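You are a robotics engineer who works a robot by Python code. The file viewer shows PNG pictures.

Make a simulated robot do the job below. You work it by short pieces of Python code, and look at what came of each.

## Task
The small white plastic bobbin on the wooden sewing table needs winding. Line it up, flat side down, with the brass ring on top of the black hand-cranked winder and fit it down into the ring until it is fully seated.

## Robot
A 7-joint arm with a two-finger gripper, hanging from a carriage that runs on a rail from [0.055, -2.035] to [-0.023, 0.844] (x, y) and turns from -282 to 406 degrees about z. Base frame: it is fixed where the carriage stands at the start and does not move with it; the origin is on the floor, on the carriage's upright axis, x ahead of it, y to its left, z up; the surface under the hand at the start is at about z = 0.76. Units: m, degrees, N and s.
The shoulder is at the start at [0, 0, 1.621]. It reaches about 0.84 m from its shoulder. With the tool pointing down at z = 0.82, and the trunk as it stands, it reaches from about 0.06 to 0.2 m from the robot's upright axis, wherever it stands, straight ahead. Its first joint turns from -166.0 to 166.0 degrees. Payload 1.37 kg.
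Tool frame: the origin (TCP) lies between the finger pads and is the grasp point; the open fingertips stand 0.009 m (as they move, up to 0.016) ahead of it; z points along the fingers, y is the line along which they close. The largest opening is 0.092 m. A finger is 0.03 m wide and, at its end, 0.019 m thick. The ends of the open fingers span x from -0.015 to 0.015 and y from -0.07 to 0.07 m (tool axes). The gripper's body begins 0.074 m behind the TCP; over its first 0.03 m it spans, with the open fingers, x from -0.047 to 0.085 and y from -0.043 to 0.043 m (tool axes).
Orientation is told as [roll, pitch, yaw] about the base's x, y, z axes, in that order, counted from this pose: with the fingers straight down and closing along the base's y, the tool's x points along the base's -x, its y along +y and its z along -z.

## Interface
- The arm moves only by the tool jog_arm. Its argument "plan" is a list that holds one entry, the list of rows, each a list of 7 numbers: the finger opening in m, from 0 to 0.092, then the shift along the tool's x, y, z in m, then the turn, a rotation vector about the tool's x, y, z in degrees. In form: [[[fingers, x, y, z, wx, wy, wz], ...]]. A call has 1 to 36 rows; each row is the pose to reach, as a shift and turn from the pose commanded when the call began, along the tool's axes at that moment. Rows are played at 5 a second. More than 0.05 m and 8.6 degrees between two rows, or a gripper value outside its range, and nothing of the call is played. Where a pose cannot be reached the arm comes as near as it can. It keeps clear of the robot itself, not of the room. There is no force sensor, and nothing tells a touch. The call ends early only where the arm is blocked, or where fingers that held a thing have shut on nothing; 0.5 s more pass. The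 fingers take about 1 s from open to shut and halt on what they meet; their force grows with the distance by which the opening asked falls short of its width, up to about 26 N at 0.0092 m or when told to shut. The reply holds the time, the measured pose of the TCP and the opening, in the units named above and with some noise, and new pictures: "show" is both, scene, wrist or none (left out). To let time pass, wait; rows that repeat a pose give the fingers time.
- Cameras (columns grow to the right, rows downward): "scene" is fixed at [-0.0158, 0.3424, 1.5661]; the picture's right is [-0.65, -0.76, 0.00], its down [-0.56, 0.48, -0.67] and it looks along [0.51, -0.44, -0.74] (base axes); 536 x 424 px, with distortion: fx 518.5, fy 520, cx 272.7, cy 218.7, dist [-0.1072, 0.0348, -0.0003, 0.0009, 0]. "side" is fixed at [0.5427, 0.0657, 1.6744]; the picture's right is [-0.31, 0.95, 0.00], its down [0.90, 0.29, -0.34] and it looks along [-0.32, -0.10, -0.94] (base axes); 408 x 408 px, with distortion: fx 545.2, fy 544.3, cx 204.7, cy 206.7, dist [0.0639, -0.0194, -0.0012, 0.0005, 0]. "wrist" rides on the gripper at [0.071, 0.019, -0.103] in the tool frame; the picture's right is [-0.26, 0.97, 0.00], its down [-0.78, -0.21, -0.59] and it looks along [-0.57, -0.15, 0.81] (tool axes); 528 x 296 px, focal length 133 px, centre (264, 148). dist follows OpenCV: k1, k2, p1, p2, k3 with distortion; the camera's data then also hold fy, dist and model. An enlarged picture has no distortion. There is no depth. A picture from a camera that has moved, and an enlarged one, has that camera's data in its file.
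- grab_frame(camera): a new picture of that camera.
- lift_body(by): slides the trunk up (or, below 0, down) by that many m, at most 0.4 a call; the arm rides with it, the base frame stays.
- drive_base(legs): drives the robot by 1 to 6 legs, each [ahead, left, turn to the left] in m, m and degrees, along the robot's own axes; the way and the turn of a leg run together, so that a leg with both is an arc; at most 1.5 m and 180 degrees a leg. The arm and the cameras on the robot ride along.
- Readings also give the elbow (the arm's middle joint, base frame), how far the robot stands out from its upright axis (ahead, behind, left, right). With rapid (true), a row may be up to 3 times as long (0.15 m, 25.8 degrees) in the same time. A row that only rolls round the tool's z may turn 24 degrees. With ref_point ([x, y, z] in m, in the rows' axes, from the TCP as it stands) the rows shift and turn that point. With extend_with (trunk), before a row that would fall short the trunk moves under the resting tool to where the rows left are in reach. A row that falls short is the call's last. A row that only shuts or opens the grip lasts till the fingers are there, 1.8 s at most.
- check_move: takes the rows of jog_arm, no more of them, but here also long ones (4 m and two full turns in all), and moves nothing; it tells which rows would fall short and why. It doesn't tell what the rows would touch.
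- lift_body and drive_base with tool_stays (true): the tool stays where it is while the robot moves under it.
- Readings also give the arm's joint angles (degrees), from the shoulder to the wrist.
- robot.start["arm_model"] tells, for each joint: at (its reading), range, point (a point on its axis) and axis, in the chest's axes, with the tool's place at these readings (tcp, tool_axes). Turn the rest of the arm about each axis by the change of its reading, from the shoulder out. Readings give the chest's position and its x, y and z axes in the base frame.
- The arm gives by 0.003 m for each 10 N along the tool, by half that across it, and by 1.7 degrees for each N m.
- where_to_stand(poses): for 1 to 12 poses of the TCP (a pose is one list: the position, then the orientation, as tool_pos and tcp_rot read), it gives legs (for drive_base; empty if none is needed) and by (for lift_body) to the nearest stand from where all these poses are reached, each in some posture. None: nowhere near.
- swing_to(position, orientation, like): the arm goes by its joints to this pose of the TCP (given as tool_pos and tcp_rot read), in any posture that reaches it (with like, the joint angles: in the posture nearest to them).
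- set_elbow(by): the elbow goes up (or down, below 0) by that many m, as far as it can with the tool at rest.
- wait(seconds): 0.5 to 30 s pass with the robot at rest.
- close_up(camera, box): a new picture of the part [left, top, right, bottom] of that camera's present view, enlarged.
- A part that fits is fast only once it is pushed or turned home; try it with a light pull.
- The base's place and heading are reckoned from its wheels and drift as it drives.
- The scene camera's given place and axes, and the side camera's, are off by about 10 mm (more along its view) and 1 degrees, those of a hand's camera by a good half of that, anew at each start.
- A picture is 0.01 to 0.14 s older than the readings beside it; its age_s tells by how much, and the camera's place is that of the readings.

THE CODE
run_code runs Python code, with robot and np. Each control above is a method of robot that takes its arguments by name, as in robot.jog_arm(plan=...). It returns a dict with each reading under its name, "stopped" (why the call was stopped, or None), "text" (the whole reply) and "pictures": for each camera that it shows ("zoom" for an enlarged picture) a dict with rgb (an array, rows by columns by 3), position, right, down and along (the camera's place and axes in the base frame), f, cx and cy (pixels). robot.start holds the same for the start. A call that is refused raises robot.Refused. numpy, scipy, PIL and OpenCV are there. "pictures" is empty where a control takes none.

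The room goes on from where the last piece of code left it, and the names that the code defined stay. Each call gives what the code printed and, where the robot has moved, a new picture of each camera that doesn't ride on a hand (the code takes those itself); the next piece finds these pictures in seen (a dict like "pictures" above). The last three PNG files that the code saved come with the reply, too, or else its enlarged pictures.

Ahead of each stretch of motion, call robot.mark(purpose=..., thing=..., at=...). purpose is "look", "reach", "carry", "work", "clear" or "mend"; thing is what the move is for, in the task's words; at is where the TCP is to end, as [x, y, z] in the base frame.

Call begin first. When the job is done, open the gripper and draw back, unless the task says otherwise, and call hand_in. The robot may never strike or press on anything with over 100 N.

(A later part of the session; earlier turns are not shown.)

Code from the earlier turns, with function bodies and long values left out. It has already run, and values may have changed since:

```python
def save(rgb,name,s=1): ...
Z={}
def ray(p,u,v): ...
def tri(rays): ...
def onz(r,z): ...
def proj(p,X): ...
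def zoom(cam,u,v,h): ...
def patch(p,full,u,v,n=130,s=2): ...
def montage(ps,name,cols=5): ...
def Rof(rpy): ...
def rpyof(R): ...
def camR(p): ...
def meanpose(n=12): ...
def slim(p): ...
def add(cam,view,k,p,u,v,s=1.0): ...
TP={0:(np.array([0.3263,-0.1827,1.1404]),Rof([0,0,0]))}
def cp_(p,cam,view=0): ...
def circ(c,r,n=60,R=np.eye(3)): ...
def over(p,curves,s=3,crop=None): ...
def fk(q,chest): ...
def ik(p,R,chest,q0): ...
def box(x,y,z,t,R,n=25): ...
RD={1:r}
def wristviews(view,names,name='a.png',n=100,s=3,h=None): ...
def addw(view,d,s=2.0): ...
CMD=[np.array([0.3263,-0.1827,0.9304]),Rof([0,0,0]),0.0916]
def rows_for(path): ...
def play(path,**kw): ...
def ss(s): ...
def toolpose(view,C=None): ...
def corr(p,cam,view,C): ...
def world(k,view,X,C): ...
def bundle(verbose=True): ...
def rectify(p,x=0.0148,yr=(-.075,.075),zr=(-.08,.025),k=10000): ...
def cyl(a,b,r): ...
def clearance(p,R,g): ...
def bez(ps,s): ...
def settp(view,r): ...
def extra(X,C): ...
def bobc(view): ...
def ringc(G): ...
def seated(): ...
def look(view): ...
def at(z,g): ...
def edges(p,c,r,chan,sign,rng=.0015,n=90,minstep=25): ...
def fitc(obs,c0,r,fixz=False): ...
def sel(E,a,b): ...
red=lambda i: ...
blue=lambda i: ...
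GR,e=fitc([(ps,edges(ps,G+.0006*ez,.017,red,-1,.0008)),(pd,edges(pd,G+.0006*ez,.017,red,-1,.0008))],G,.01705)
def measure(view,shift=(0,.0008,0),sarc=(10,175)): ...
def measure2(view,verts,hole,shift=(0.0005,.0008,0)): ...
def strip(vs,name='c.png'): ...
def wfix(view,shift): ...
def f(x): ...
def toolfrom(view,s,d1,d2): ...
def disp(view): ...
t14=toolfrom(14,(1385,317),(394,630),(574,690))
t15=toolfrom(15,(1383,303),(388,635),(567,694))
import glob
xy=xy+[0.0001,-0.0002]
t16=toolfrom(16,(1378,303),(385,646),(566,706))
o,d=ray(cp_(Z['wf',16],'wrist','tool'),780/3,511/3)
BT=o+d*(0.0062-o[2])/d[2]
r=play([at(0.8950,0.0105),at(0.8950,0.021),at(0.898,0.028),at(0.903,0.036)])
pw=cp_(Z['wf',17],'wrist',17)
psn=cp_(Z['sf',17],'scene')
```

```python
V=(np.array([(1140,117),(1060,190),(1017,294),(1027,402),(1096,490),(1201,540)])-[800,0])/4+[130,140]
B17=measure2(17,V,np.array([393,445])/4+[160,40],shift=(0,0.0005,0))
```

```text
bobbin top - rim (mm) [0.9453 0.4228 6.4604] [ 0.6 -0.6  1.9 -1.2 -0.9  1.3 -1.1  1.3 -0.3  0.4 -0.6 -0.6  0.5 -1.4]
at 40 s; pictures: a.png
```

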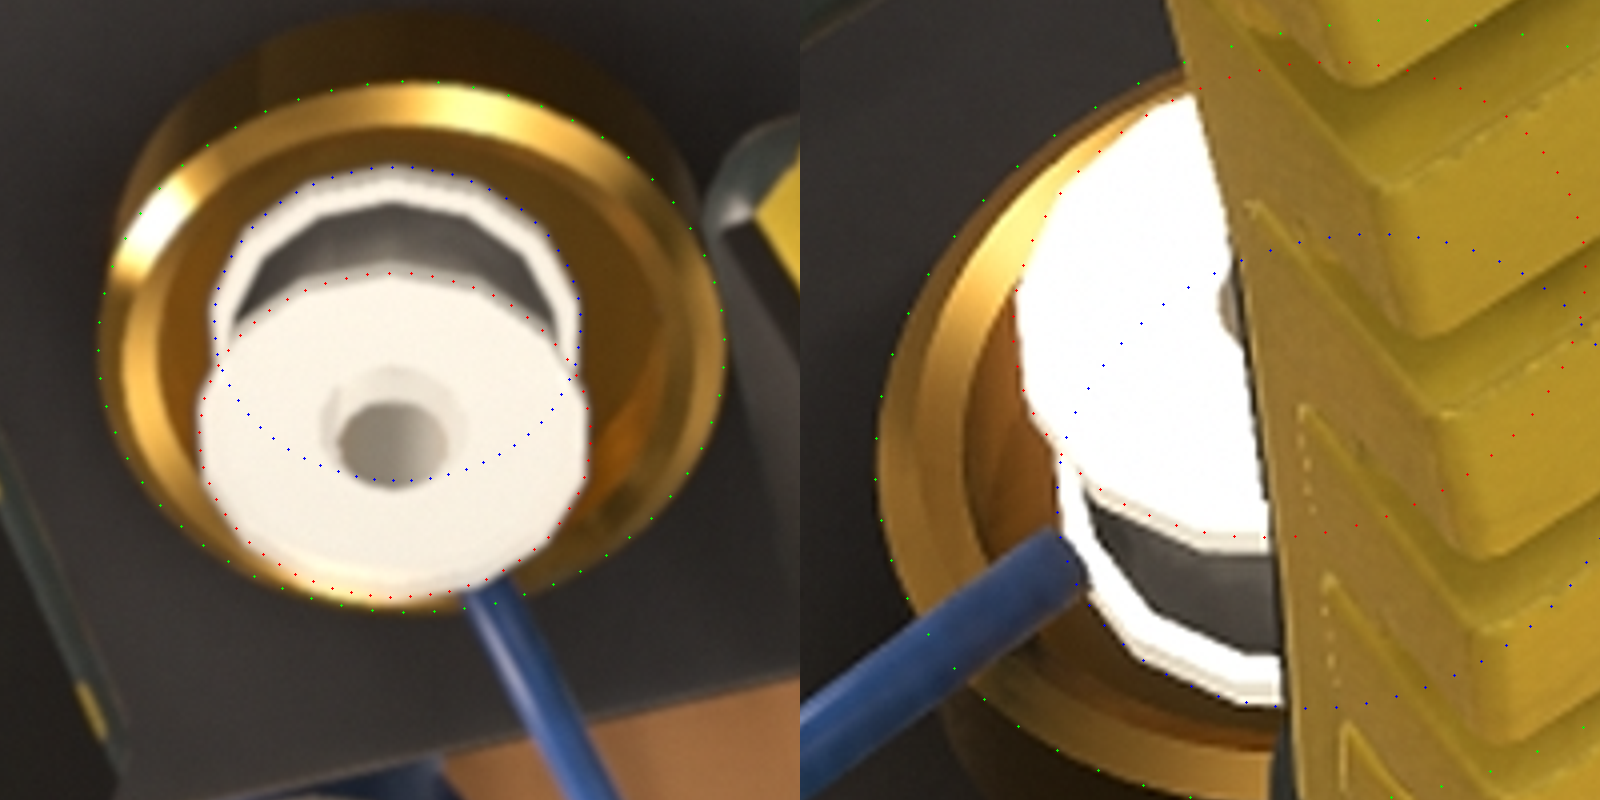

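```python
goal=np.array([0.39,0.09,0.99]);n=9
path=[(bez([CMD[0],CMD[0]+[0,0,0.08],goal],ss(i/n)),Rof([0,0,90]),0.036+0.034*ss(i/n)) for i in range(1,n+1)]
ck=robot.check_move(plan=[rows_for(path)])['text'];print(ck,np.array([clearance(*q) for q in path])*1000)
assert 'every row' in ck
robot.mark(purpose='clear',thing='white plastic bobbin',at=list(map(float,goal)))
r=play(path)
save(zoom('scene',190,305,120)['rgb'],'a.png',2)
save(np.hstack([zoom('side',300,335,110)['rgb'],zoom('scene',177,293,40)['rgb'][:408]]),'b.png',1.7)
```

```text
every row is in reach [13.7584 27.3867 44.9321 57.4229 61.2604 63.1687 65.7099 67.9709 68.5368]
None time_s: 42.5
tool_pos: [0.389, 0.0912, 0.9898]
tcp_rot: [0.0, 0.1, 89.9]
grip_width: 0.0692
joint angles: [-21.8, 1.6, 27.8, 82.9, 0.0, -112.4, -68.2]
elbow: [0.1065, 0.039, 1.1314]
joints allow a turn about the tool's z of: [240.0, -100.0]
trunk travel left (down, up): [-0.45, 0.21]
robot x, y, heading: [0.0036, 0.0022, 0.2]
stands out: [0.444, 0.094, 0.192, 0.102]
chest position: [0.0008, 0.0002, 1.4083]
chest axes: [[1.0, 0.0, 0.0], [0.0, 1.0, 0.0], [0.0, 0.0, 1.0]]
at 43 s; pictures: scene, side, a.png, b.png
```

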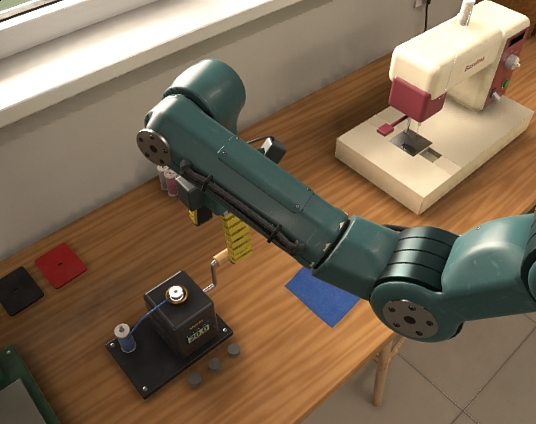

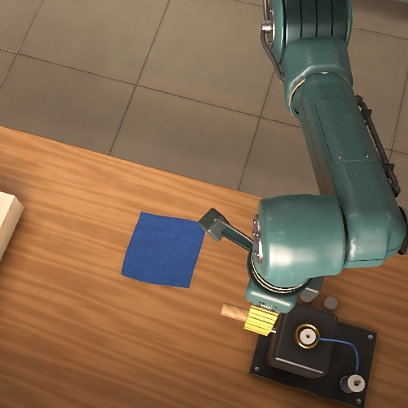

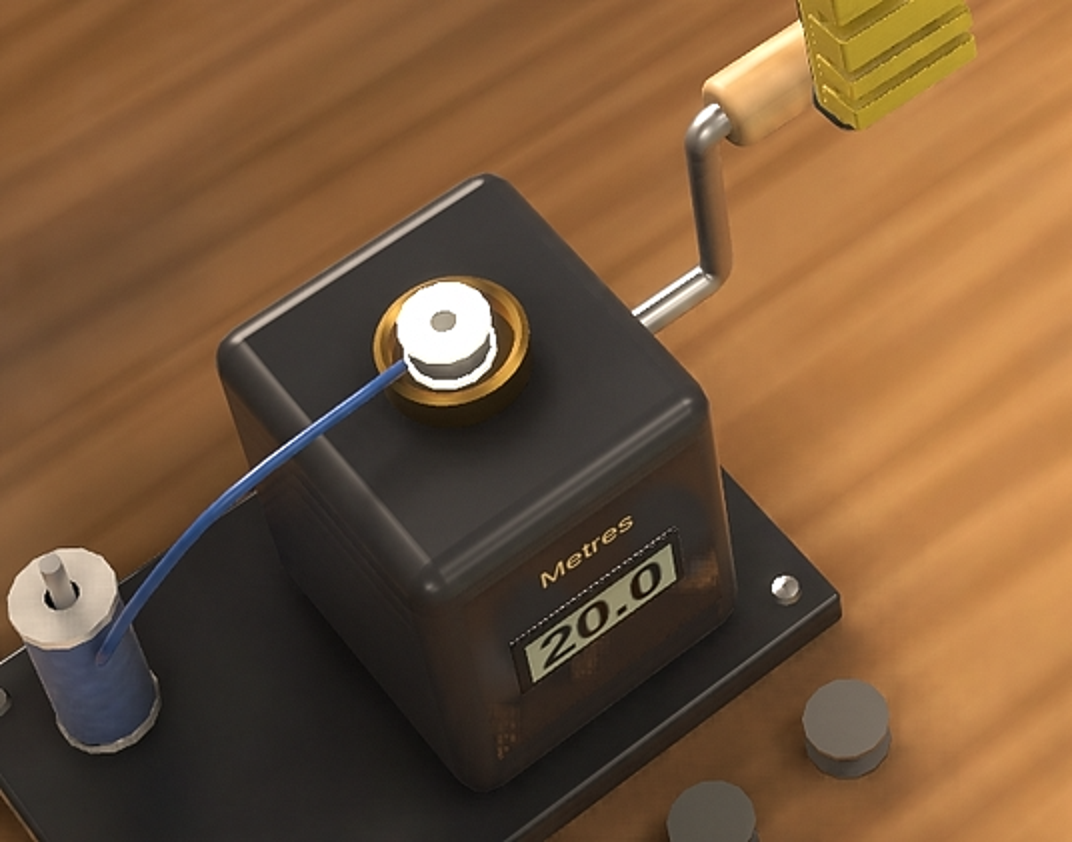

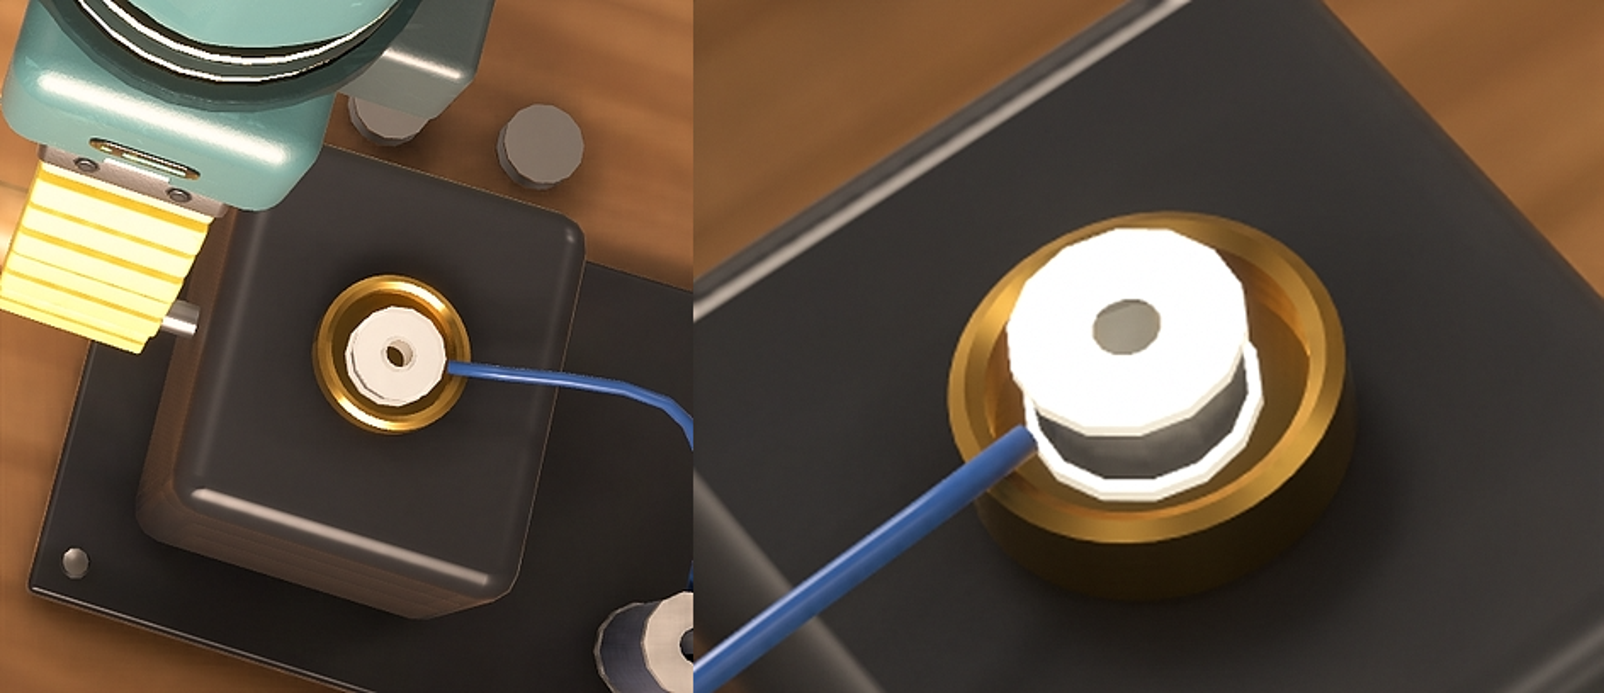

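Request:
hand_in()

```text
Handed in.
```

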